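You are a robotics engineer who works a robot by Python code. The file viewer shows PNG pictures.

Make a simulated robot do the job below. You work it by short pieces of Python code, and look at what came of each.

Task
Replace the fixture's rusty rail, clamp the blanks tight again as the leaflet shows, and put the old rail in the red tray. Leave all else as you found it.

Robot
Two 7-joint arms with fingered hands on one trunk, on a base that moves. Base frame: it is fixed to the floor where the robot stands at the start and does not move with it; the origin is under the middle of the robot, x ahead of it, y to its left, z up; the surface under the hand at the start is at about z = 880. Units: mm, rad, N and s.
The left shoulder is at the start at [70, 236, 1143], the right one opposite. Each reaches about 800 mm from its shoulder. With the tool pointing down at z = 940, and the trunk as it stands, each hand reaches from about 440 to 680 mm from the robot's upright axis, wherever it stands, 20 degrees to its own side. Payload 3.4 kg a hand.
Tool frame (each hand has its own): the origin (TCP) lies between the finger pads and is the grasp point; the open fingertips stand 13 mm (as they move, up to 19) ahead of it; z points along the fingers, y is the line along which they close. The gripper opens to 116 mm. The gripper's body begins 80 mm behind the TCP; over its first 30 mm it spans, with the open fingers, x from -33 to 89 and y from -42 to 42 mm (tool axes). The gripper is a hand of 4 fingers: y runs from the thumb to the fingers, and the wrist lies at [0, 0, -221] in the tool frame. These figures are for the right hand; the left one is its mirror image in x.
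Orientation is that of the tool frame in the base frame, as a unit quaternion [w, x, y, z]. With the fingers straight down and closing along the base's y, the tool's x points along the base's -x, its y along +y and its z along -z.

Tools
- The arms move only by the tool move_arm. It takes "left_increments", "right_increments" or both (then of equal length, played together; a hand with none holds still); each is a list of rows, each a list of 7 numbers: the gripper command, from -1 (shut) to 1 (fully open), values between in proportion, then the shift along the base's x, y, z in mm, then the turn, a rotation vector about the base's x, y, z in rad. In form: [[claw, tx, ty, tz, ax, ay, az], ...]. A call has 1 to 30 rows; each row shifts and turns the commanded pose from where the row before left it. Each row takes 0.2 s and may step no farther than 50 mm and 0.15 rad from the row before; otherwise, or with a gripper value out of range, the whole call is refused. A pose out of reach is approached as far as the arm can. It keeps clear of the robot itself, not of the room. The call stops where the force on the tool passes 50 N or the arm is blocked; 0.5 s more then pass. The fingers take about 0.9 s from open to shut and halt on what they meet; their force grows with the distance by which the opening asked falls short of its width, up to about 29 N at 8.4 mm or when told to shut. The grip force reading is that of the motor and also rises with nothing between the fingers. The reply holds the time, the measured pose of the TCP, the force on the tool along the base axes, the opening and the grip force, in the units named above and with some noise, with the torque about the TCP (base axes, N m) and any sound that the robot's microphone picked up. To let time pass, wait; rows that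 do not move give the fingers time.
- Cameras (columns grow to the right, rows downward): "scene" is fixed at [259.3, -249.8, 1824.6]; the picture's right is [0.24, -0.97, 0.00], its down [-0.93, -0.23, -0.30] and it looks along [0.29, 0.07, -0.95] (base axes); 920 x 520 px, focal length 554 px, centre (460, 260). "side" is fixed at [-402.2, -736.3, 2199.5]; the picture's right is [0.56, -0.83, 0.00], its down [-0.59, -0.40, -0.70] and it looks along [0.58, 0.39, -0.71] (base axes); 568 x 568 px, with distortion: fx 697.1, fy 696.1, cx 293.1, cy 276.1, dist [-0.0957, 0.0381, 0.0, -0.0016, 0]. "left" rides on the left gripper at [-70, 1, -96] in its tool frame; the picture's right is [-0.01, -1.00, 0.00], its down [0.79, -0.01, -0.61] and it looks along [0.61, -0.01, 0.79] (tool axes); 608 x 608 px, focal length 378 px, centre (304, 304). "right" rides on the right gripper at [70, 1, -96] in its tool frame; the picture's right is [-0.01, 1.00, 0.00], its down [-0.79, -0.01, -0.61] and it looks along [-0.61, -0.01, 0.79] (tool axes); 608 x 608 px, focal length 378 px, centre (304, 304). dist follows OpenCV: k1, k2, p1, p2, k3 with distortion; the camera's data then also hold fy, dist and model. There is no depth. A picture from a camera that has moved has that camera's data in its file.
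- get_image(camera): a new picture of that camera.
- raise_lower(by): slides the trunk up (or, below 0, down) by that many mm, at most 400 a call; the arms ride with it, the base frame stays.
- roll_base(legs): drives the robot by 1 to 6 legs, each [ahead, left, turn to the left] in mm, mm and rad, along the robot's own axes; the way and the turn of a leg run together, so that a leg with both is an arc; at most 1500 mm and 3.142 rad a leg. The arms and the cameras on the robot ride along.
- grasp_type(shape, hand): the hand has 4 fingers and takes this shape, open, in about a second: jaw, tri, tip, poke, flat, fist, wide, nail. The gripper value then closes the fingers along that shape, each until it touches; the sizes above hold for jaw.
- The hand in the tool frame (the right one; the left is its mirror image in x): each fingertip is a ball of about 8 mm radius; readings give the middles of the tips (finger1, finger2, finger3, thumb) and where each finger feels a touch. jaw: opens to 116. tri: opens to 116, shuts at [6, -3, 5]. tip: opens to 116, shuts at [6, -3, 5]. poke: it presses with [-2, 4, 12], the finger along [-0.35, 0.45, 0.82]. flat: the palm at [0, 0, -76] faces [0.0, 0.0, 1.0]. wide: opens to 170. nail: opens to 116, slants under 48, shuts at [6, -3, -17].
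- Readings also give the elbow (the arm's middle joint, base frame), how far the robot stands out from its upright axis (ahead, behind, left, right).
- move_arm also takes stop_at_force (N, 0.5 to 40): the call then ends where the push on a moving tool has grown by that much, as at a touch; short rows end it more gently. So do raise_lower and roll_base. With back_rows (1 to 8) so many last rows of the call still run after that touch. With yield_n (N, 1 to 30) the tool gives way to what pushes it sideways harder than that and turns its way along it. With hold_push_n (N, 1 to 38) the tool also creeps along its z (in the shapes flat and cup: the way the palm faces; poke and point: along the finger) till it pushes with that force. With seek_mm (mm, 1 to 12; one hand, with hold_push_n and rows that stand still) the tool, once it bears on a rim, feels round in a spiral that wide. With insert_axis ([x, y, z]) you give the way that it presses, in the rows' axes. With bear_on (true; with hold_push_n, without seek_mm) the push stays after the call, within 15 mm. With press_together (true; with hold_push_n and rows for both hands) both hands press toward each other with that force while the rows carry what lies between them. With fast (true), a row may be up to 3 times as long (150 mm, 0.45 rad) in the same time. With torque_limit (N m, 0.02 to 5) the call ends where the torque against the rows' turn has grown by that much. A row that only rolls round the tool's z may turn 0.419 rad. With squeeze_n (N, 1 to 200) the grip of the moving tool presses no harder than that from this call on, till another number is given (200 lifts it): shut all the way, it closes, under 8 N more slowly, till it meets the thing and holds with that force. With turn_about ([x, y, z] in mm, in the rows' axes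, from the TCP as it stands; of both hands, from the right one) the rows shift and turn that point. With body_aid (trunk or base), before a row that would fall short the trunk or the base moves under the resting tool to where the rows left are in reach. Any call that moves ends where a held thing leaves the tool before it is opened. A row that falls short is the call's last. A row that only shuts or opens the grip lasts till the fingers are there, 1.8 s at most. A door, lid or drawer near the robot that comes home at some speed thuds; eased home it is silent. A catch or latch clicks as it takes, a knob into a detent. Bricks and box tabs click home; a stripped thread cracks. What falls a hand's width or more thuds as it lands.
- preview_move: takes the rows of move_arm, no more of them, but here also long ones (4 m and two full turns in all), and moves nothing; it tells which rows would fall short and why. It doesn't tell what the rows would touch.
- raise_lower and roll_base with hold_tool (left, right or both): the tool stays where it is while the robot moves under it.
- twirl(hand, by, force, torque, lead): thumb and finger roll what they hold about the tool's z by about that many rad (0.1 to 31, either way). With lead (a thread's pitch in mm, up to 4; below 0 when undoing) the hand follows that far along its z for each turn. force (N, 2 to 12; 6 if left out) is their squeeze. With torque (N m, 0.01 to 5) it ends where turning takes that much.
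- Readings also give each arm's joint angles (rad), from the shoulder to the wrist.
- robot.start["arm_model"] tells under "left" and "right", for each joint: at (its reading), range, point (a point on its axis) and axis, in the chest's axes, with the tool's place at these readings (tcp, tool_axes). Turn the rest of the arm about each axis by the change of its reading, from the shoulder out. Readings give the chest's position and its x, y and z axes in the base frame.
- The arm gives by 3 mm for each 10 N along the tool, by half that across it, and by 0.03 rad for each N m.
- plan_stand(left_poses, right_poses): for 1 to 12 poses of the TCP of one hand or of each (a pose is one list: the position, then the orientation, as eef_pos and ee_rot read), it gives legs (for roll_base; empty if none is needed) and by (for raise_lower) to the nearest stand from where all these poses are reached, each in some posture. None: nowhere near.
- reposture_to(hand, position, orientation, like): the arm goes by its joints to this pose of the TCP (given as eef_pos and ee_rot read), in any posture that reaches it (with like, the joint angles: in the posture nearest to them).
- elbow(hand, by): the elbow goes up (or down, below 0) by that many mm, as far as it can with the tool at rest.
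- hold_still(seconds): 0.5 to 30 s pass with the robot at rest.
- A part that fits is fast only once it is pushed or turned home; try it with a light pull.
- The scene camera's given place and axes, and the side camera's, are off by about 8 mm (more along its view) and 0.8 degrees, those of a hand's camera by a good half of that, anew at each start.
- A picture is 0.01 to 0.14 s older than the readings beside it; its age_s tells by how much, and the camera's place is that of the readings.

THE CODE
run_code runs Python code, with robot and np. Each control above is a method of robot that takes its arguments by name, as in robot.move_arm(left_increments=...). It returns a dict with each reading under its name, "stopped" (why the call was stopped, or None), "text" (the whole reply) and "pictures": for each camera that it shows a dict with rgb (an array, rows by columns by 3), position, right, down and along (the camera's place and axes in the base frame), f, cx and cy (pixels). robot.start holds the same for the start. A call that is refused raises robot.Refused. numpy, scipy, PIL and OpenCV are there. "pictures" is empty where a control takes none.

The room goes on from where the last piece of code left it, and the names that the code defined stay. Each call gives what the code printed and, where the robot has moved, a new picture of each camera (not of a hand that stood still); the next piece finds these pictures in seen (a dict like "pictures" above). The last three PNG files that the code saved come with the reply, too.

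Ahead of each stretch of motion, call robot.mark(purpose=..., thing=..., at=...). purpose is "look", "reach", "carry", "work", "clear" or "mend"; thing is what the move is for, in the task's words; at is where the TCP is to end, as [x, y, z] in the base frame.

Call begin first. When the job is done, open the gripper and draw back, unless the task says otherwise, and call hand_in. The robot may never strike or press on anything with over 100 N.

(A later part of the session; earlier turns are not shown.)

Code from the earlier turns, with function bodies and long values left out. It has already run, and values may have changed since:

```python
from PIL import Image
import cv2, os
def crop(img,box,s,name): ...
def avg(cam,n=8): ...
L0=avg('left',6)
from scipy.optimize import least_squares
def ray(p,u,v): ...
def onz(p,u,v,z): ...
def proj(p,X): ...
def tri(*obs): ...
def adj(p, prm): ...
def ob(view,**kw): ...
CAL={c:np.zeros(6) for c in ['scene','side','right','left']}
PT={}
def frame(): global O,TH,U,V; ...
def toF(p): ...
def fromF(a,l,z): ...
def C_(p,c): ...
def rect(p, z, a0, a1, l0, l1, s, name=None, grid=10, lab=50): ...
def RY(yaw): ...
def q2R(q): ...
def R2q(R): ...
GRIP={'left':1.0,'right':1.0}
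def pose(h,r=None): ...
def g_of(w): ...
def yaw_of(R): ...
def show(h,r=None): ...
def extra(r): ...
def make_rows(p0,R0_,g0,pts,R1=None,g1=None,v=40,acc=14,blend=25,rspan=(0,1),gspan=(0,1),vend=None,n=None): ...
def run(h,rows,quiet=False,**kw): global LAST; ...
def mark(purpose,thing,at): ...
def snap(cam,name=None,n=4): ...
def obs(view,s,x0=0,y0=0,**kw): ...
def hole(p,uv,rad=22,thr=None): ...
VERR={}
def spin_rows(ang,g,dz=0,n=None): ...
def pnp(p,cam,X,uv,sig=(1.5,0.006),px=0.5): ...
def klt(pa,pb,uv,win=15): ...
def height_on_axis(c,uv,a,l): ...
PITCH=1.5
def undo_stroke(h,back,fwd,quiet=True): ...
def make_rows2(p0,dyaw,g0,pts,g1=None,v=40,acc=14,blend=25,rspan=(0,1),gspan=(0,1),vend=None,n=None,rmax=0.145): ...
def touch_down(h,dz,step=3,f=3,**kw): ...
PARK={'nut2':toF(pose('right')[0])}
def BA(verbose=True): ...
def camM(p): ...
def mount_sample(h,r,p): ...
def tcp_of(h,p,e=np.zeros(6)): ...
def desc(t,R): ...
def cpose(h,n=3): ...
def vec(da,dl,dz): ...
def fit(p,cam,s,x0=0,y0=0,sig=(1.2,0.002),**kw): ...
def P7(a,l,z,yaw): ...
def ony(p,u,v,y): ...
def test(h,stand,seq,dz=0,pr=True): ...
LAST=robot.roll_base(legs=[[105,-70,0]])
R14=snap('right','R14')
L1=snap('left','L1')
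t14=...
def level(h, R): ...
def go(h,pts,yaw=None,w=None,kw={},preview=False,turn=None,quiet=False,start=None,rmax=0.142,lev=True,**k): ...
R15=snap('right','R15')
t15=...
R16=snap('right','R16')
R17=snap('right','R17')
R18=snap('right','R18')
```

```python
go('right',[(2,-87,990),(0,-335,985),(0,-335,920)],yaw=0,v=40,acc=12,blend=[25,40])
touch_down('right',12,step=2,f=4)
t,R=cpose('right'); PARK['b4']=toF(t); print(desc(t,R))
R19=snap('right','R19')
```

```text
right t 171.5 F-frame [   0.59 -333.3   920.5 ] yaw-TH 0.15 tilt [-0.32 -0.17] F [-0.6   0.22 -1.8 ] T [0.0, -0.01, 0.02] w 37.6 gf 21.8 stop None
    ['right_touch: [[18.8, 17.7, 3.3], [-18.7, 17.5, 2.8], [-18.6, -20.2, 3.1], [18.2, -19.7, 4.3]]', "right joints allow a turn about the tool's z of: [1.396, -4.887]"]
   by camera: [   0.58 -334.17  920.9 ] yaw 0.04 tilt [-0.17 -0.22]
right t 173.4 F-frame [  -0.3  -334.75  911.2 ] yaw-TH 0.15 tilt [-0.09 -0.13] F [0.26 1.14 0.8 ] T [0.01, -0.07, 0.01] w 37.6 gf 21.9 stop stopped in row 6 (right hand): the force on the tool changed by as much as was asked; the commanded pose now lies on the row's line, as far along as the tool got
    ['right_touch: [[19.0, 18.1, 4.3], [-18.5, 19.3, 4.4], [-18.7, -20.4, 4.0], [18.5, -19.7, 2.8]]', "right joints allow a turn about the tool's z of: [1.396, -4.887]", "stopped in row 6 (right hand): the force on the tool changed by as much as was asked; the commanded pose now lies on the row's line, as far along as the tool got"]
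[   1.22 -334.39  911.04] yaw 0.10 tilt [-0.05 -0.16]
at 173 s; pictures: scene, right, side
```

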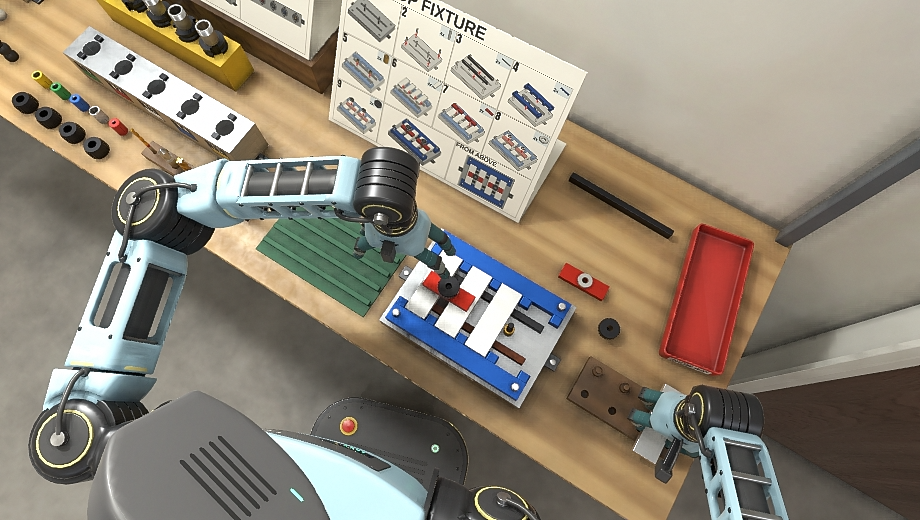

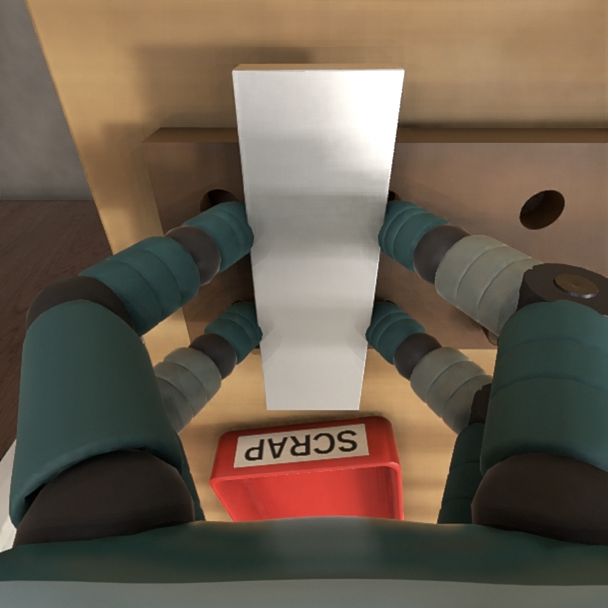

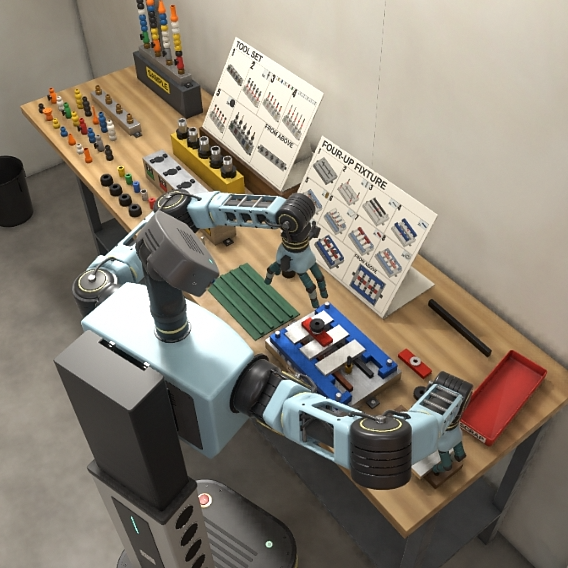

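```python
mark('clear','rightmost blank',(0,-250,1000))
run('right',[[g_of(50),0,0,0,0,0,0]],quiet=True)
a,l,z=PARK['b4']
def plan(h,pts,yaw=None,w=None,turn=None,start=None,rmax=0.142,**k):
    p,R=cpose(h) if start is None else start
    cur=yaw_of(R)-TH; dyaw=0.
    if yaw is not None:
        dyaw=(yaw-cur+np.pi)%(2*np.pi)-np.pi
        if turn is not None: dyaw+=2*np.pi*np.round((turn-dyaw)/(2*np.pi))
    elif turn is not None: dyaw=turn
    return make_rows2(p,dyaw,GRIP[h],[fromF(*q) for q in pts],None if w is None else g_of(w),rmax=rmax,**k)
def both(rl,rr,**kw):
    global LAST
    n=max(len(rl),len(rr))
    rl=rl+[[rl[-1][0],0,0,0,0,0,0]]*(n-len(rl)); rr=rr+[[rr[-1][0],0,0,0,0,0,0]]*(n-len(rr))
    LAST=robot.move_arm(left_increments=rl,right_increments=rr,**kw); GRIP['left']=rl[-1][0]; GRIP['right']=rr[-1][0]
    show('left'); show('right'); print(extra(LAST))
rr=plan('right',[(a,l,990),(0,-250,1000)],w=48,blend=40)
rl=plan('left',[(0,58,1020),(0,58,990)],yaw=np.radians(-125),w=42,rmax=0.4,blend=25)
print(len(rr),len(rl)); print(robot.preview_move(left_increments=rl)['text'])
mark('reach','left clamp nut',(0,58,990))
try: both(rl,rr)
except robot.Refused as e:
    print('refused',e); rl=plan('left',[(0,58,1020),(0,58,990)],yaw=np.radians(-125),w=42,blend=25); both(rl,rr)
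L2=snap('left','L2'); crop(L2['rgb'],(0,0,608,440),2.5,'a.png'); print(LAST['left_joint angles'],desc(*cpose('left')))
```

```text
7 8
every row is in reach
left fingertips at the last pose, as now bent (base frame): [[521.0, -240.0, 985.0], [552.0, -217.0, 985.0], [473.0, -112.0, 984.0], [442.0, -134.0, 984.0]]
refused row 1 steps farther than a row can; nothing moved
left t 180.5 F-frame [  0.52  58.07 987.7 ] yaw-TH -124.96 tilt [-0.09 -0.07] F [-0.54  0.35  0.1 ] T [-0.02, -0.02, 0.02] w 41.2 gf 0.1 stop None
right t 180.5 F-frame [  -0.68 -248.45  998.4 ] yaw-TH 0.15 tilt [-0.21 -0.15] F [ 0.13 -0.06 -0.1 ] T [0.02, 0.0, 0.03] w 48.3 gf 0.0 stop None
["left joints allow a turn about the tool's z of: [0.349, -5.585]", "right joints allow a turn about the tool's z of: [1.047, -5.236]"]
[1.651, -0.052, -1.443, 1.44, -1.508, 1.7, -2.564] [  1.26  60.34 988.55] yaw -125.04 tilt [-0.23  0.01]
at 180 s; pictures: scene, right, left, side, a.png
```

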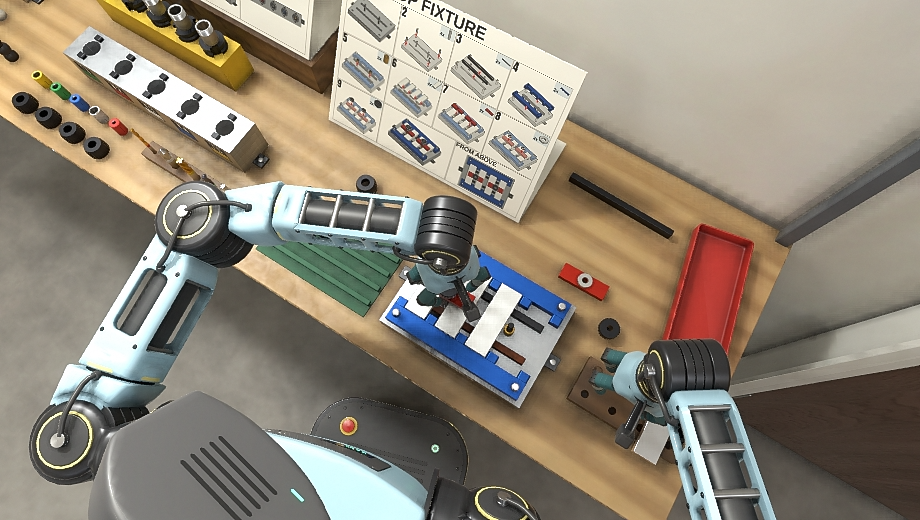

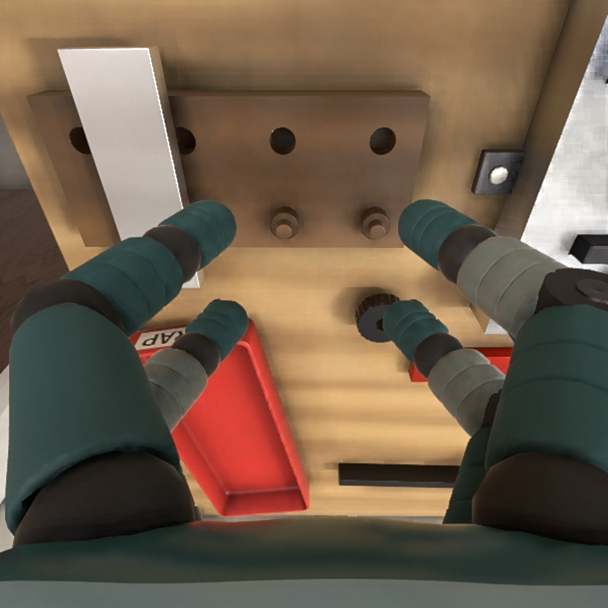

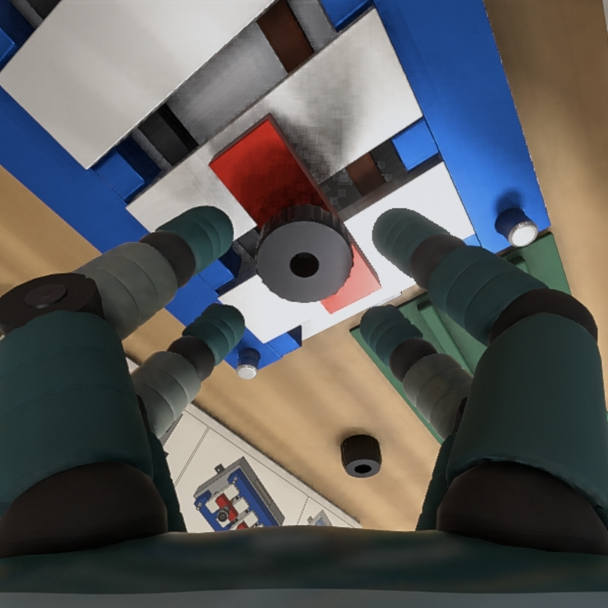

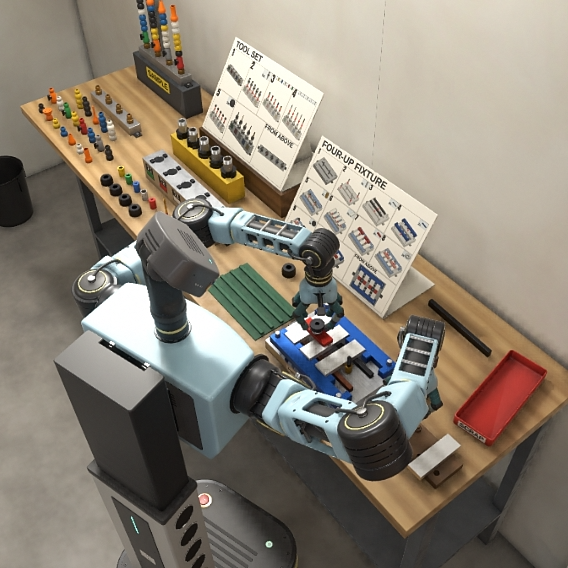

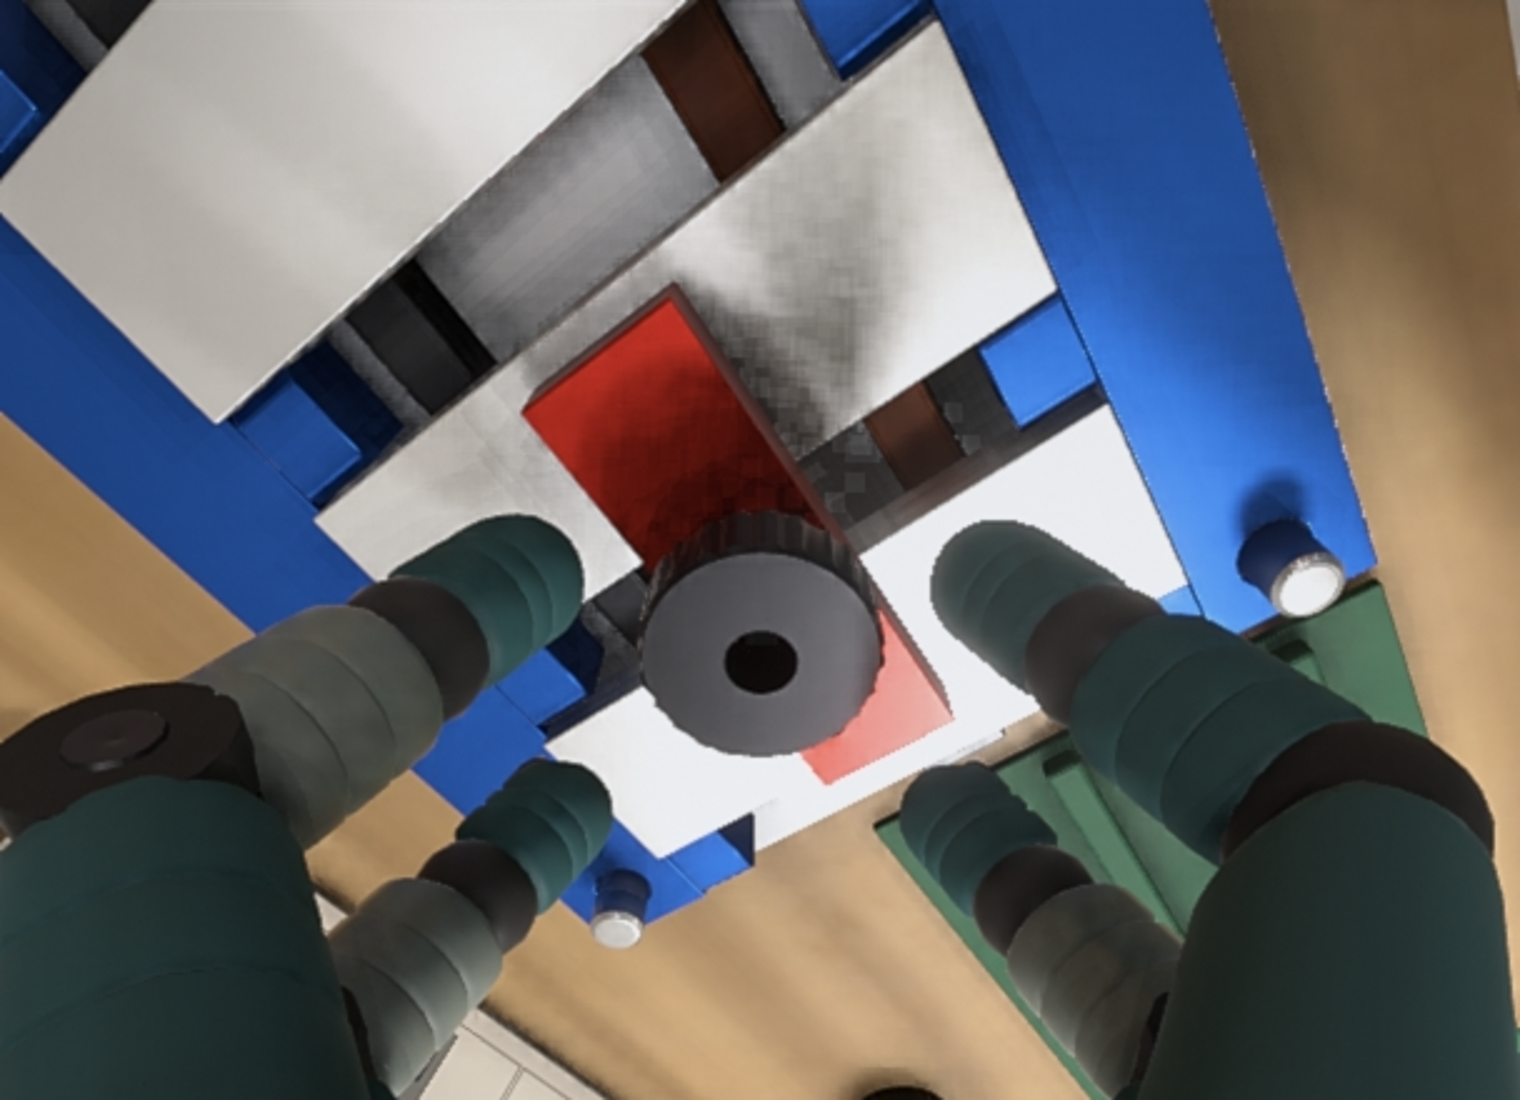

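```python
for i,lc in ((1,87),(2,29),(3,-29),(4,-87)):
    for nm,(sa,sl) in dict(FL=(1,1),FR=(1,-1),NL=(-1,1),NR=(-1,-1)).items(): PT['b%d%s'%(i,nm)]=fromF(-0.25+sa*59.95,lc+sl*18.95,932.2)
for nm,(sa,sl) in dict(FL=(1,1),FR=(1,-1),NL=(-1,1),NR=(-1,-1)).items():
    PT[nm]=fromF(-0.1+sa*75.7,sl*112.5,940.6); PT['c'+nm]=fromF(-0.3+sa*90.05,sl*124.8,927.4); PT['c'+nm+'i']=fromF(-0.25+sa*60.9,sl*124.8,927.4)
PT['nut1']=fromF(-0.15,58,969.17); PT['nut1tip']=fromF(-0.15,58,959.4)
LV={'L0':(L0,1,dict(NL=(446.4,120.6),b1NL=(471.1,87.3),b1NR=(538,116.7),b2NL=(571.1,130.2),cNL=(330+328/4.5,612/4.5),cNLi=(330+458/4.5,332/4.5))),
    'L1':(L1,2.5,dict(FL=(1035,47),NL=(744,749),nut1=(1123,616),b1FL=(1011,167),b1FR=(1189,240),b2FL=(1279,279),b2FR=(1435,343),b1NL=(787,687),b1NR=(922,725),b2NL=(993,748),b2NR=(1116,783),cNL=(686,749),cFLi=(919,120))),
    'L2':(L2,2.5,dict(nut1=(761,662),NL=(1311,589),FL=(617,931),b2NR=(933,22),b2NL=(1057,290),b1NR=(1108,404),b1NL=(1187,585),b1FR=(544,746),b1FL=(661,858),b2FR=(314,520),b3FL=(217,423),cNL=(1378,564)))}
def calib(cam,LV):
    ks=list(LV)
    def f(x):
        r=[x[:3]/3,x[3:6]/0.005]
        for i,k in enumerate(ks):
            p,s,d=LV[k]; e=x[6+6*i:12+6*i]
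            r+=[((proj(adj(p,x[:6]+e),[PT[n] for n in d])-np.array(list(d.values()))/s)/0.5).ravel(),e[:3]/0.7,e[3:]/0.002]
        return np.concatenate(r)
    s=least_squares(f,np.zeros(6+6*len(ks))); CAL[cam]=s.x[:6]; print(s.x[:3],np.degrees(s.x[3:6]))
    for i,k in enumerate(ks):
        p,sc,d=LV[k]; e=s.x[6+6*i:12+6*i]; VERR[k]=e
        print(k,e[:3],np.degrees(e[3:]),np.sqrt(np.mean((proj(adj(p,s.x[:6]+e),[PT[n] for n in d])-np.array(list(d.values()))/sc)**2)),desc(*tcp_of(cam,p,e)))
calib('left',LV)
def tips_overlay(h,p,name,box=(150,150,460,360),s=4):
    t,R=tcp_of(h,p); c=C_(p,h); im=cv2.resize(p['rgb'],None,fx=s,fy=s,interpolation=cv2.INTER_CUBIC)
    for tp in LAST[h+'_fingertips']:
        X=t+R.apply(tp); uv=proj(c,X)*s; d=(X-c['position'])@c['along']; cv2.circle(im,tuple(int(x) for x in uv),int(8*377.7/d*s),(255,255,0),1)
    Image.fromarray(im[box[1]*s:box[3]*s,box[0]*s:box[2]*s]).save(name)
tips_overlay('left',L2,'a.png'); tips_overlay('right',snap('right'),'b.png')
```

```text
[ 1.08 -0.58 -2.23] [-0.06 -0.05 -0.15]
L0 [0.64 0.72 0.53] [-0.07  0.01  0.06] 0.2638183024278317 [-127.94  166.31 1037.92] yaw 18.11 tilt [-0.04 -0.15]
L1 [-0.29  0.92  0.73] [-0.06  0.1   0.02] 0.5786406496383601 [  -5.4   132.7  1037.52] yaw 18.09 tilt [-0.14 -0.22]
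L2 [-0.28 -1.67 -1.38] [ 0.12 -0.12 -0.1 ] 0.47260283549591603 [  0.36  58.08 988.49] yaw -125.03 tilt [-0.18 -0.18]
at 180 s; pictures: a.png, b.png
```

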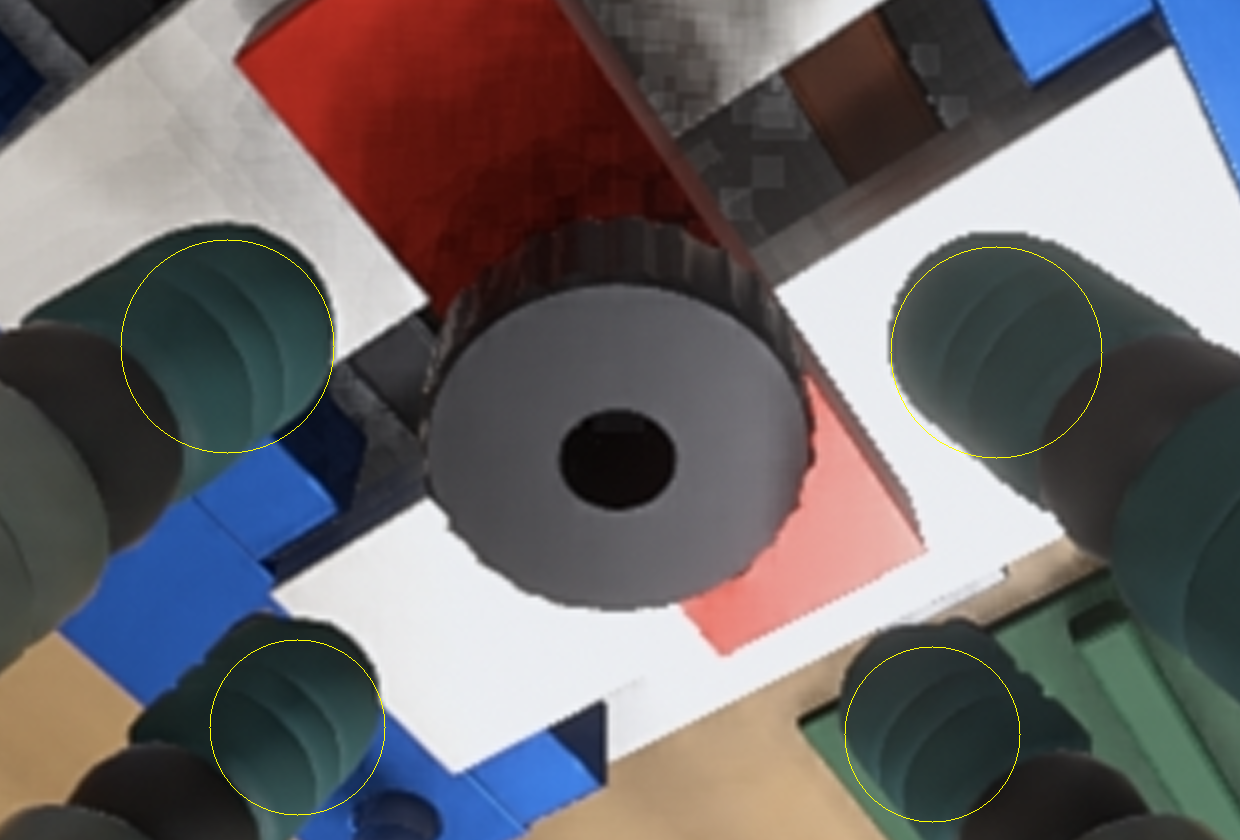

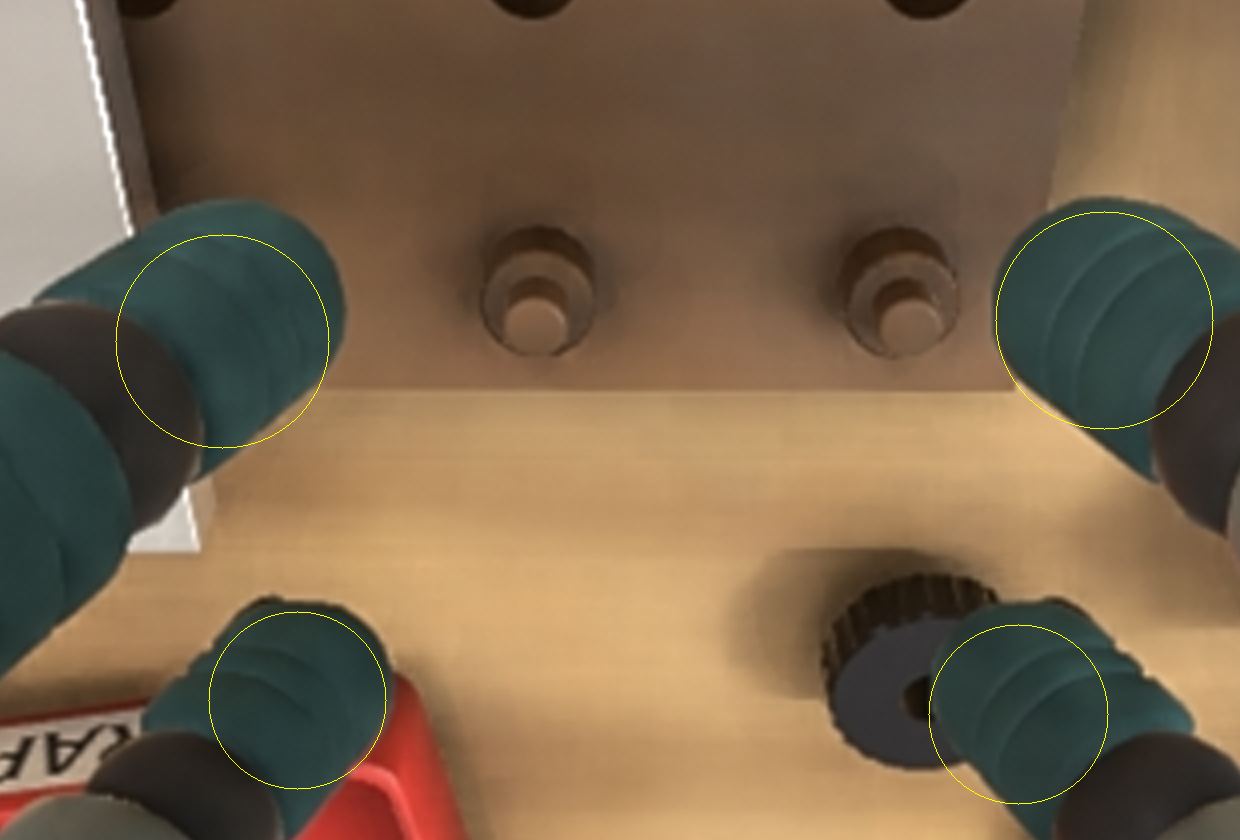

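```python
mark('reach','left clamp nut',(0,58,965))
go('left',[(-0.15,58,965)],w=30,start=tcp_of('left',L2,VERR['L2']),v=12,acc=8,lev=False)
L3=snap('left','L3')
def in_tool(h,p,uv,ztool):
    t,R=tcp_of(h,p); c=C_(p,h); o,d=ray(c,*uv); o=R.inv().apply(o-t); d=R.inv().apply(d); return o+d*(ztool-o[2])/d[2]
t,R=tcp_of('left',L3); print('nut in tool',in_tool('left',L3,hole(L3,(304,302)),t[2]-969.2))
mark('work','left clamp nut',(0,58,967))
run('left',[[-1,0,0,0,0,0,0],[-1,0,0,0,0,0,0]]+[[-1,0,0,0.02,0,0,0.08]]*4,squeeze_n=12,torque_limit=0.2)
print(LAST['left_fingertips'])
```

```text
left t 181.7 F-frame [ -0.46  57.54 966.4 ] yaw-TH -124.96 tilt [-0.09 -0.07] F [-0.19 -0.69 -0.3 ] T [0.0, -0.01, -0.01] w 30.2 gf 0.0 stop None
    ["left joints allow a turn about the tool's z of: [0.349, -5.585]"]
   by camera: [ -0.75  58.68 966.32] yaw -124.95 tilt [-0.04  0.05]
nut in tool [ 1.06  0.2  -2.88]
left t 184.4 F-frame [ -0.37  57.57 964.6 ] yaw-TH -106.77 tilt [-0.    0.16] F [-1.69 -3.19 -0.4 ] T [0.0, -0.02, -0.11] w 12.3 gf 12.3 stop None
    ['left_touch: [[-13.6, 8.5, 2.9], [14.6, 10.7, 3.8], [15.0, -10.5, 4.2], [-14.7, -7.0, 3.4]]', "left joints allow a turn about the tool's z of: [0.698, -5.236]"]
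[[-18.8, 12.2, 3.0], [19.5, 15.0, 4.7], [18.9, -15.2, 3.5], [-19.7, -9.2, 3.1]]
at 184 s; pictures: scene, left, side
```

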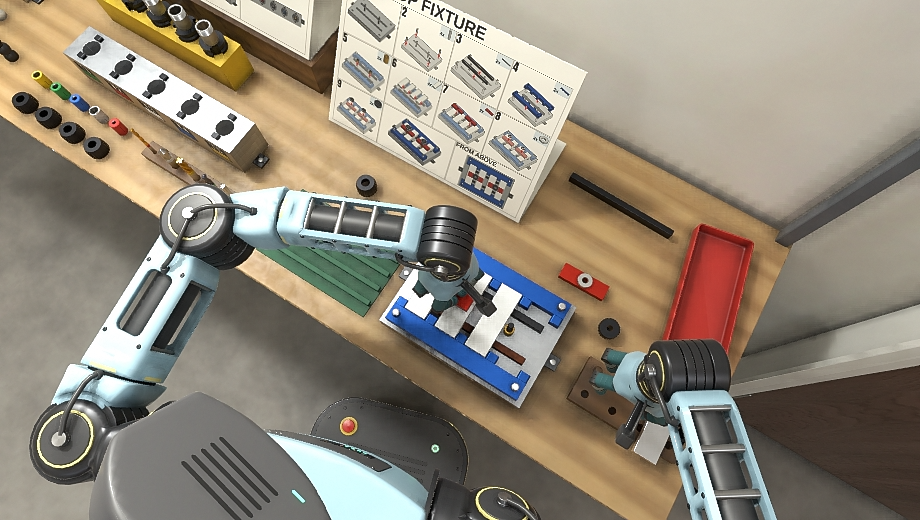

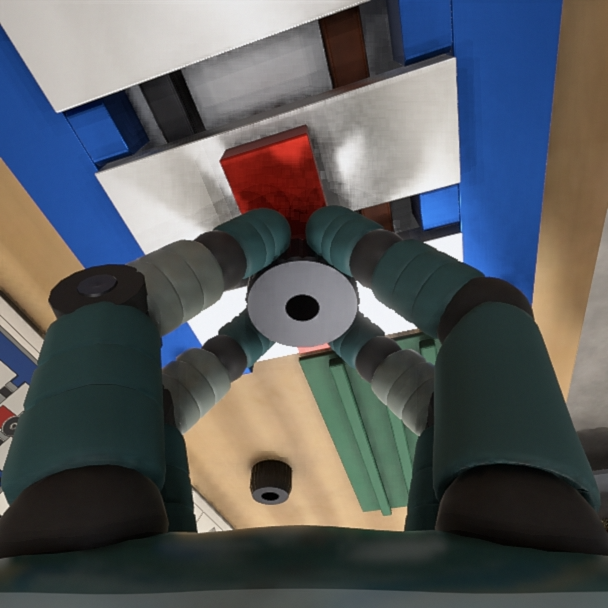

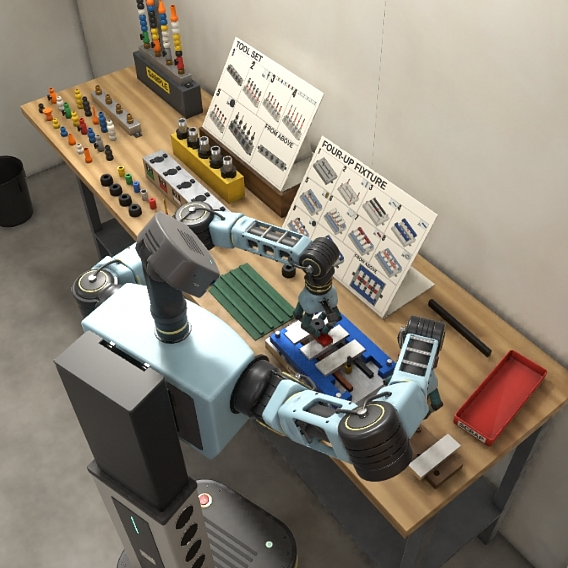

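```python
t,R=cpose('left'); c=R.apply([1.0,0.2,0])
rows=[[-1,0,0,0.1,0,0,0.39]]*13
try: run('left',rows,turn_about=list(map(float,c)))
except robot.Refused as e: print(e); run('left',rows)
def nut_off(h,zrel):
    p=snap(h,n=2); return in_tool(h,p,hole(p,(304,303) if h=='left' else (314,300)),zrel),p
def undo_stroke(h,back,fwd,shift=(0,0,0)):
    s=list(map(float,shift))
    rows=[[g_of(29)]+s+[0,0,0]]+spin_rows(-back,g_of(29))+[[-1,0,0,0,0,0,0]]+spin_rows(fwd,-1,dz=PITCH*fwd/(2*np.pi))
    return run(h,rows,squeeze_n=10,quiet=True)
for k in range(3):
    off,p=nut_off('left',-4.2); t,R=cpose('left'); print(k,'nut in tool',off,desc(t,R))
    a,l,z=toF(t)
    undo_stroke('left',5.4,5.4)
    show('left'); print(LAST['left_fingertips'],LAST['left_joint angles'],LAST['left_elbow'])
L4=snap('left','L4'); crop(L4['rgb'],(0,0,608,440),2.5,'a.png')
```

```text
left t 187.6 F-frame [ -1.34  57.98 966.8 ] yaw-TH 183.84 tilt [0.2  0.16] F [-3.58 -2.23 -0.1 ] T [0.0, -0.05, -0.05] w 12.1 gf 11.8 stop None
    ['left_touch: [[-13.9, 9.7, 2.5], [14.9, 12.2, 4.0], [14.5, -11.6, 4.7], [-14.4, -6.9, 2.9]]', "left joints allow a turn about the tool's z of: [5.76, -0.175]"]
0 nut in tool [ 0.93  0.25 -4.2 ] [ -0.71  59.84 966.77] yaw -176.29 tilt [0.2  0.27]
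left t 196.1 F-frame [ -0.11  59.34 968.7 ] yaw-TH 183.61 tilt [-0.25  0.07] F [ 1.88 -3.17 -0.8 ] T [-0.02, -0.03, 0.0] w 12.7 gf 9.5 stop None
[[-18.5, 14.5, 3.6], [19.3, 13.8, 4.3], [18.8, -12.6, 3.3], [-19.4, -11.9, 3.4]] [1.695, -0.037, -1.559, 1.461, -1.449, 1.592, 2.82] [447.9, 126.2, 1180.3]
1 nut in tool [-1.07  0.72 -4.2 ] [  0.56  61.08 968.93] yaw -176.26 tilt [-0.16  0.18]
left t 204.6 F-frame [  0.11  58.36 970.4 ] yaw-TH 183.84 tilt [-0.02  0.11] F [-0.29 -1.67 -0.4 ] T [0.01, -0.01, -0.01] w 13.6 gf 10.1 stop None
[[-19.7, 13.9, 3.9], [18.8, 13.2, 4.2], [18.5, -12.3, 4.8], [-19.2, -13.4, 3.9]] [1.717, -0.038, -1.562, 1.461, -1.429, 1.588, 2.819] [446.0, 129.4, 1183.8]
2 nut in tool [-1.36  0.27 -4.2 ] [  1.1   59.15 969.87] yaw -176.35 tilt [0.03 0.24]
left t 212.7 F-frame [  1.    59.17 970.6 ] yaw-TH 183.84 tilt [-0.13  0.09] F [ 1.26 -0.95  0.  ] T [-0.01, -0.03, -0.02] w 11.7 gf 9.8 stop None
[[-19.7, 13.9, 3.9], [18.8, 13.2, 4.2], [18.5, -12.3, 4.8], [-19.0, -11.4, 4.4]] [1.712, -0.038, -1.562, 1.459, -1.433, 1.59, 2.819] [447.2, 125.6, 1182.2]
at 213 s; pictures: scene, left, side, a.png
```

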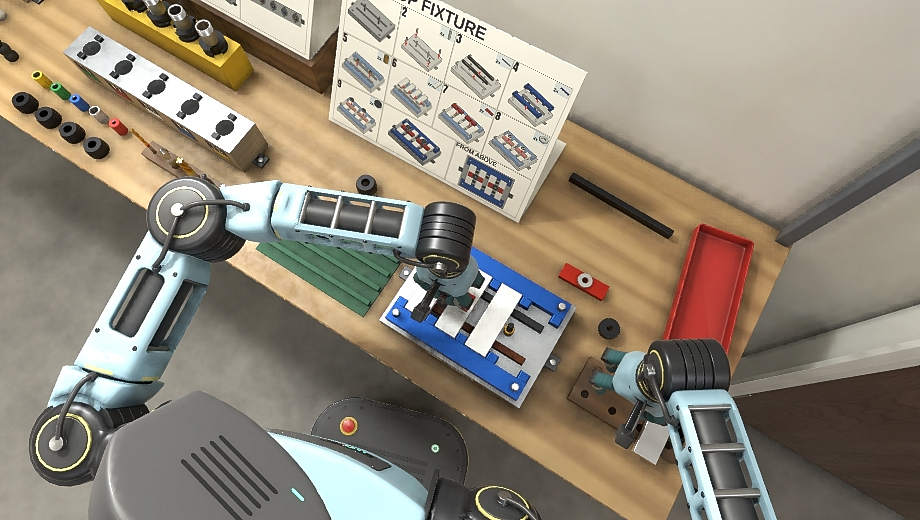

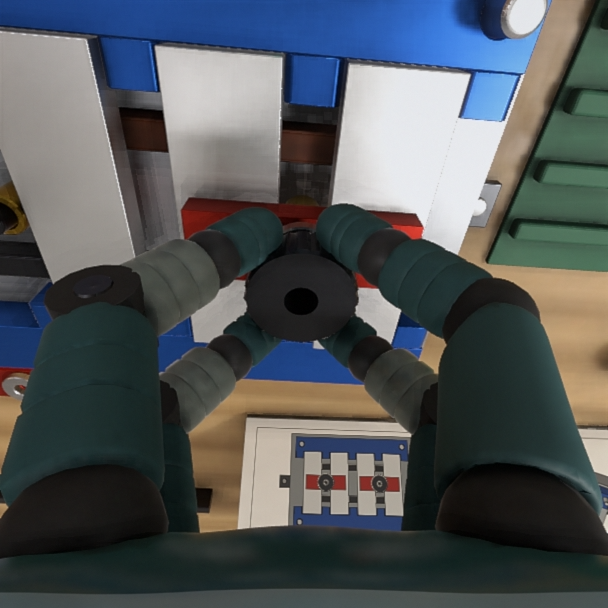

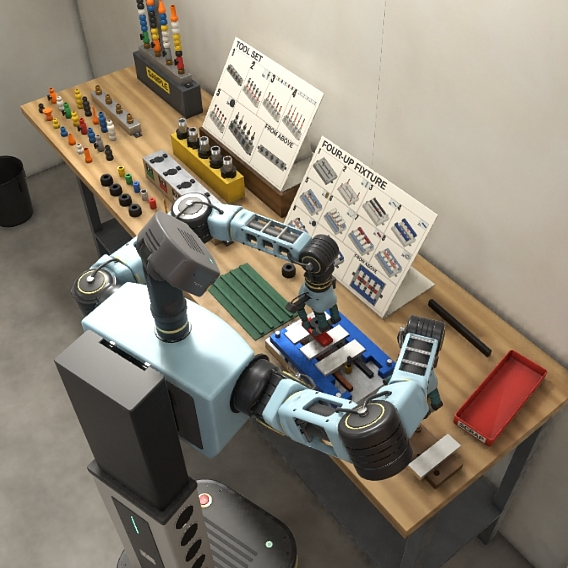

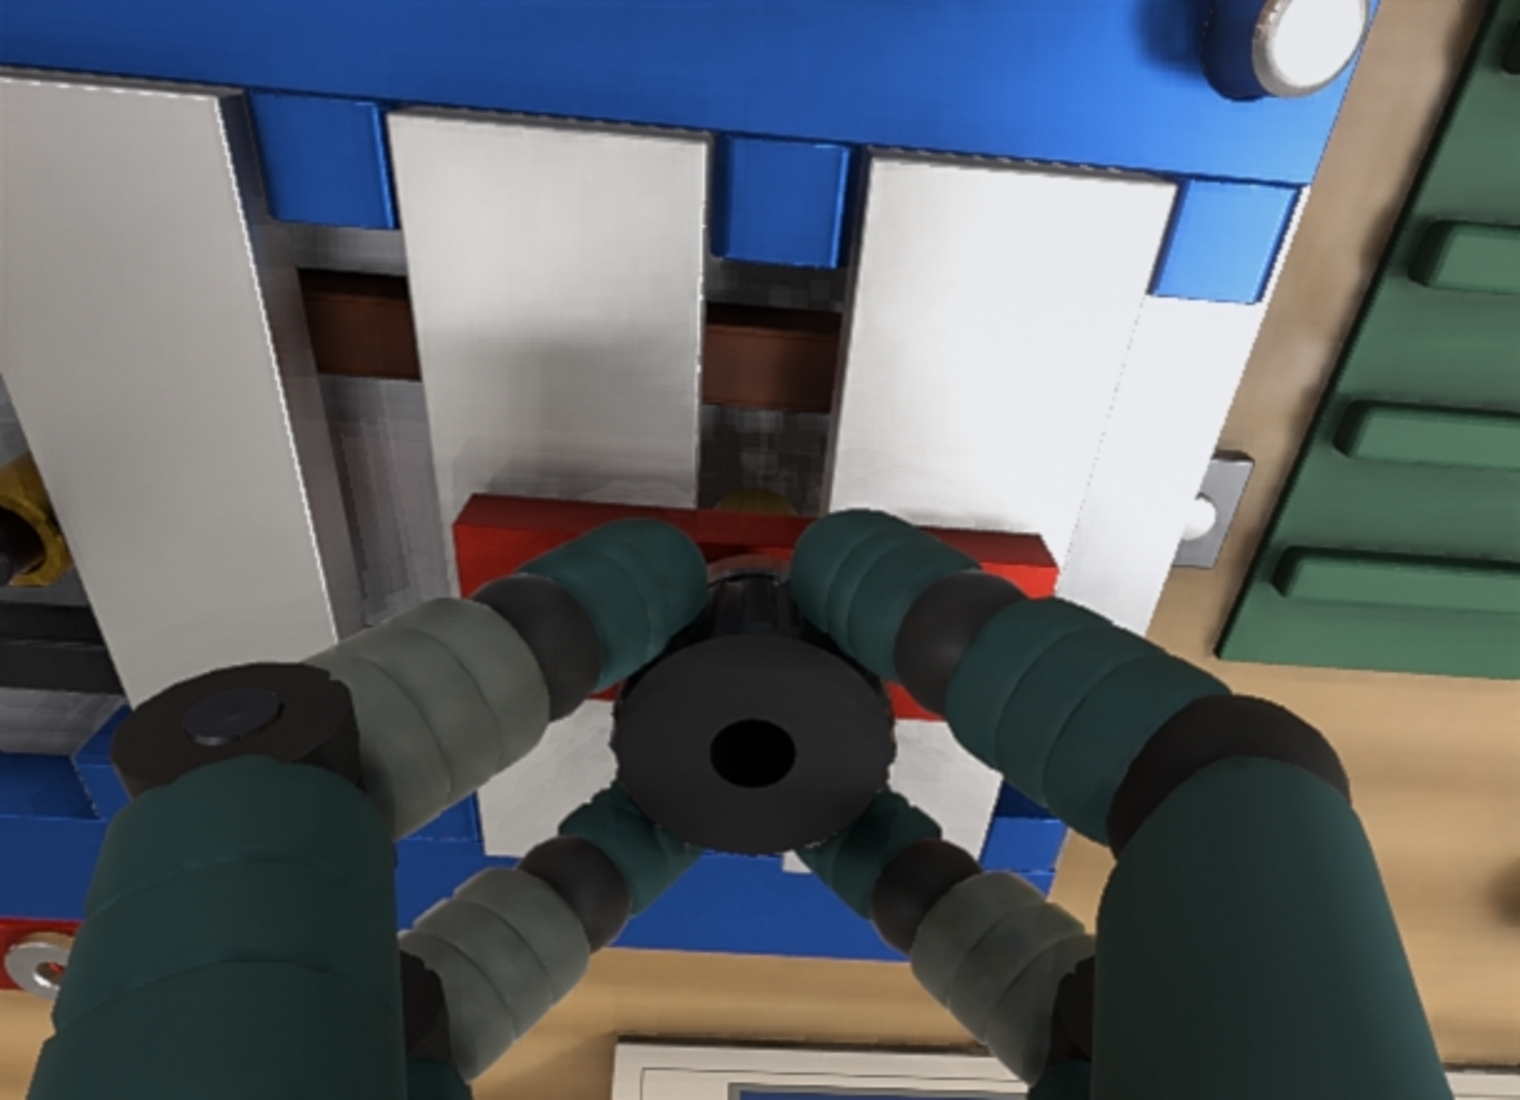

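```python
cl4,tl4=fit(L4,'left',2.5,b3NL=(216,97),b2NR=(387,112),b2NL=(707,140),b1NR=(871,157),b1NL=(1176,185),NL=(1312,35),b2FR=(485,855),b1FR=(783,871),cNLi=(1312,183))
print(height_on_axis(cl4,hole(L4,(302,302)),-0.15,58))
a,l,z=toF(tl4[0])
for k in range(2):
    undo_stroke('left',5.4,5.4,shift=vec(-0.15-a,58-l,0) if k==0 else (0,0,0)); show('left')
    r=run('left',[[-1,0,0,1.5,0,0,0]]*3,stop_at_force=3.5,quiet=True); show('left')
    if not r['stopped']: break
L5=snap('left','L5'); print(hole(L5,(302,302)),desc(*cpose('left')))
```

```text
fit rms 0.69 e [-1.77 -0.74  0.84] true TCP [  1.18  58.68 970.4 ] yaw -176.32 tilt [-0.16  0.11]
(np.float64(974.3499999999688), np.float64(0.7580408356643812))
left t 220.1 F-frame [ -0.17  59.21 972.1 ] yaw-TH 183.95 tilt [-0.02  0.11] F [ 2.14 -2.03 -0.7 ] T [-0.04, -0.01, 0.01] w 14.2 gf 9.8 stop None
left t 221.0 F-frame [  0.27  58.83 977.2 ] yaw-TH 183.95 tilt [0. 0.] F [ 0.48  0.47 -2.3 ] T [0.0, -0.03, -0.01] w 14.2 gf 9.4 stop None
(np.float64(304.45734778799823), np.float64(305.90842093736313)) [ -0.78  59.47 977.78] yaw -176.17 tilt [0.05 0.11]
at 221 s; pictures: scene, left, side
```

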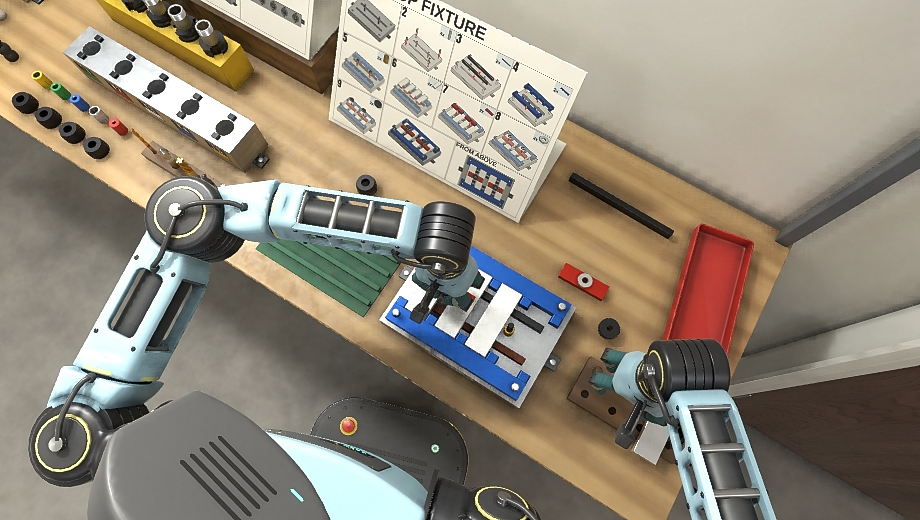

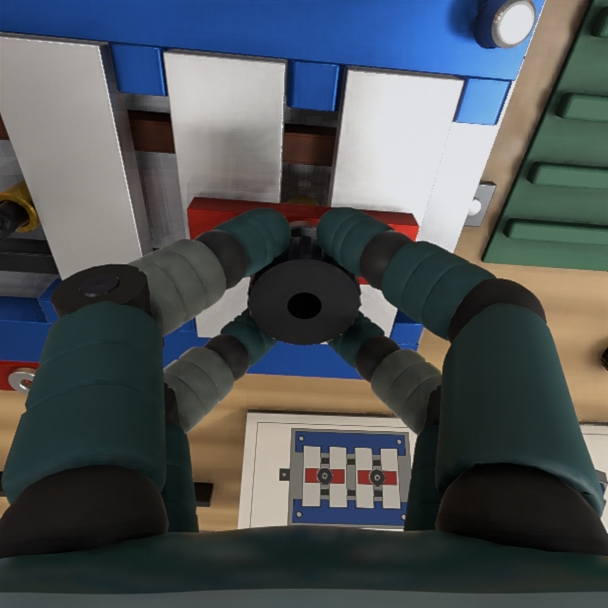

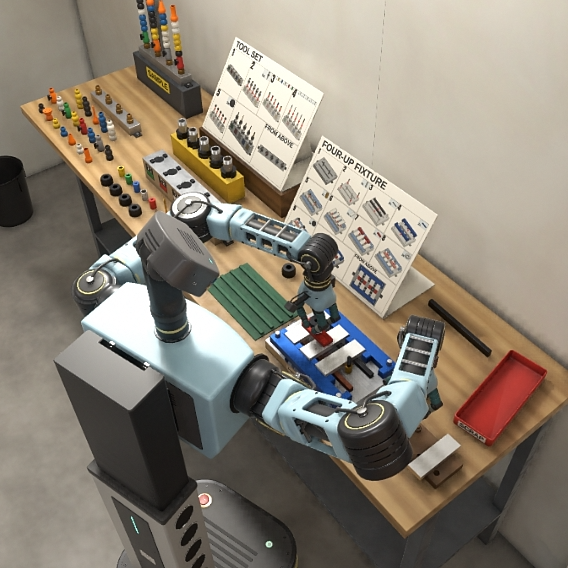

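```python
mark('carry','left clamp nut',(78,210,896))
go('left',[(-0.3,58.5,1012),(78,210,1000),(78,210,903)],yaw=np.radians(135),rspan=(0.1,0.85),blend=[16,40])
touch_down('left',12,step=2.5,f=3.5)
t,R=cpose('left'); PARK['nut1']=toF(t); print(desc(t,R))
```

```text
left t 223.9 F-frame [ 77.97 208.6  902.1 ] yaw-TH 135.27 tilt [-0.33  0.08] F [-0.73 -0.34 -0.9 ] T [0.03, 0.0, -0.01] w 14.2 gf 9.8 stop None
    ['left_touch: [[-13.7, 7.8, 4.5], [15.1, 10.1, 4.1], [14.2, -12.3, 4.5], [-14.1, -9.1, 3.6]]', "left joints allow a turn about the tool's z of: [4.538, -1.396]"]
   by camera: [ 78.63 209.2  902.59] yaw 135.20 tilt [-0.18  0.06]
left t 225.7 F-frame [ 77.22 209.61 893.7 ] yaw-TH 135.37 tilt [-0.03 -0.11] F [1.8  0.28 0.  ] T [0.0, -0.02, -0.01] w 14.5 gf 9.9 stop stopped in row 5 (left hand): the force on the tool changed by as much as was asked; the commanded pose now lies on the row's line, as far along as the tool got
    ['left_touch: [[-13.6, 8.1, 2.9], [15.0, 9.5, 3.8], [13.9, -12.0, 4.4], [-13.2, -8.8, 3.3]]', "left joints allow a turn about the tool's z of: [4.538, -1.396]", "stopped in row 5 (left hand): the force on the tool changed by as much as was asked; the commanded pose now lies on the row's line, as far along as the tool got"]
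[ 79.06 210.38 895.22] yaw 135.20 tilt [-0.   -0.14]
at 226 s; pictures: scene, left, side
```

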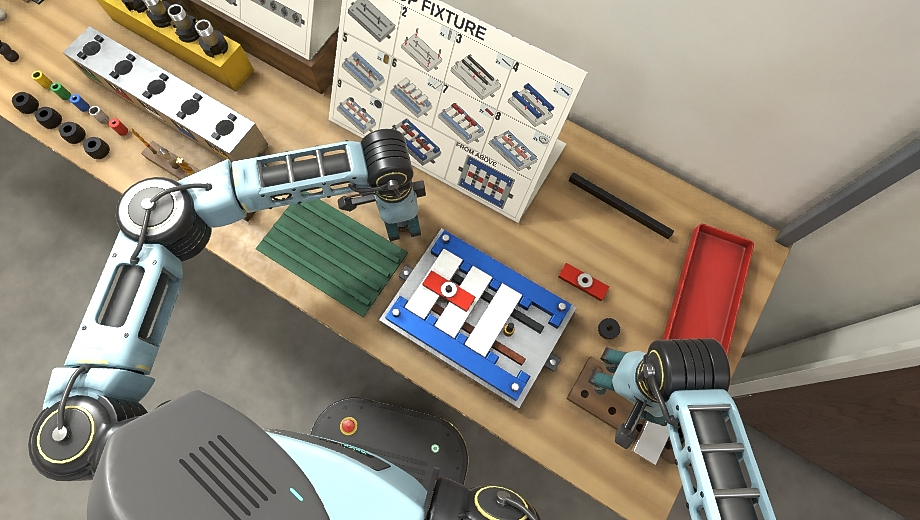

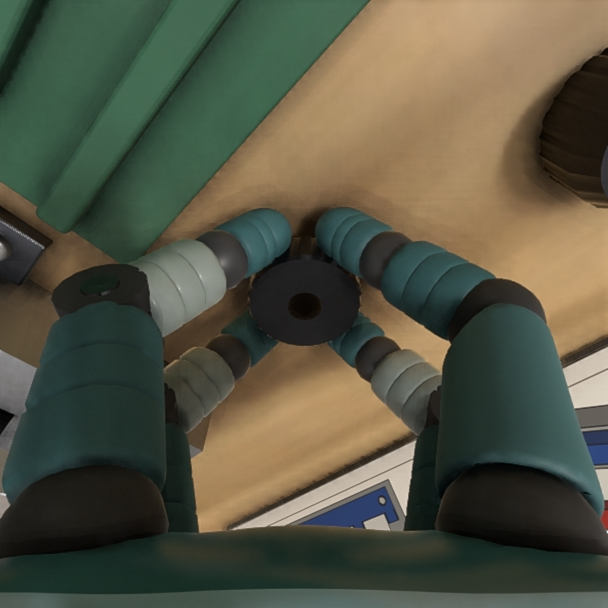

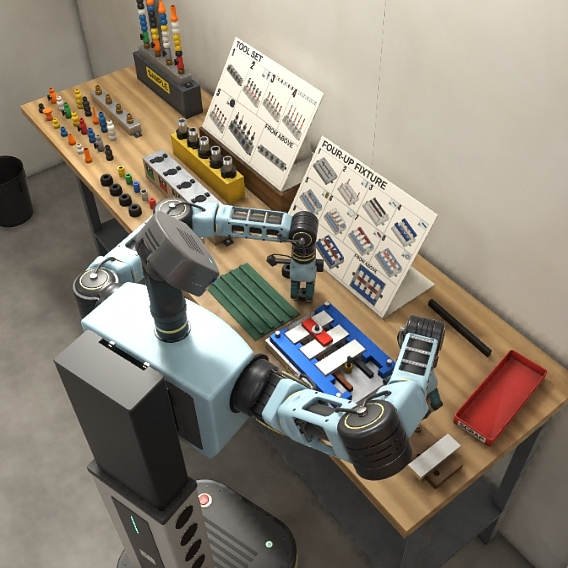

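```python
mark('clear','left clamp nut',(78,210,960))
run('left',[[g_of(34),0,0,0,0,0,0]],quiet=True)
a,l,z=PARK['nut1']
mark('reach','left strap with its washer',(0,58,948))
go('left',[(a,l,1000),(0,58,1005),(0,58,962)],yaw=np.pi/2,w=42,rspan=(0.15,0.85),blend=[50,30])
L6=snap('left','L6'); crop(L6['rgb'],(0,0,608,440),2.5,'a.png')
```

```text
left t 229.7 F-frame [ -1.16  55.51 961.6 ] yaw-TH 90.13 tilt [-0.07 -0.09] F [-1.04 -0.03 -0.6 ] T [0.01, -0.01, -0.01] w 42.5 gf 0.0 stop None
    ["left joints allow a turn about the tool's z of: [4.189, -1.745]"]
   by camera: [ -1.08  56.28 961.03] yaw 89.93 tilt [ 0.15 -0.02]
at 230 s; pictures: scene, left, side, a.png
```

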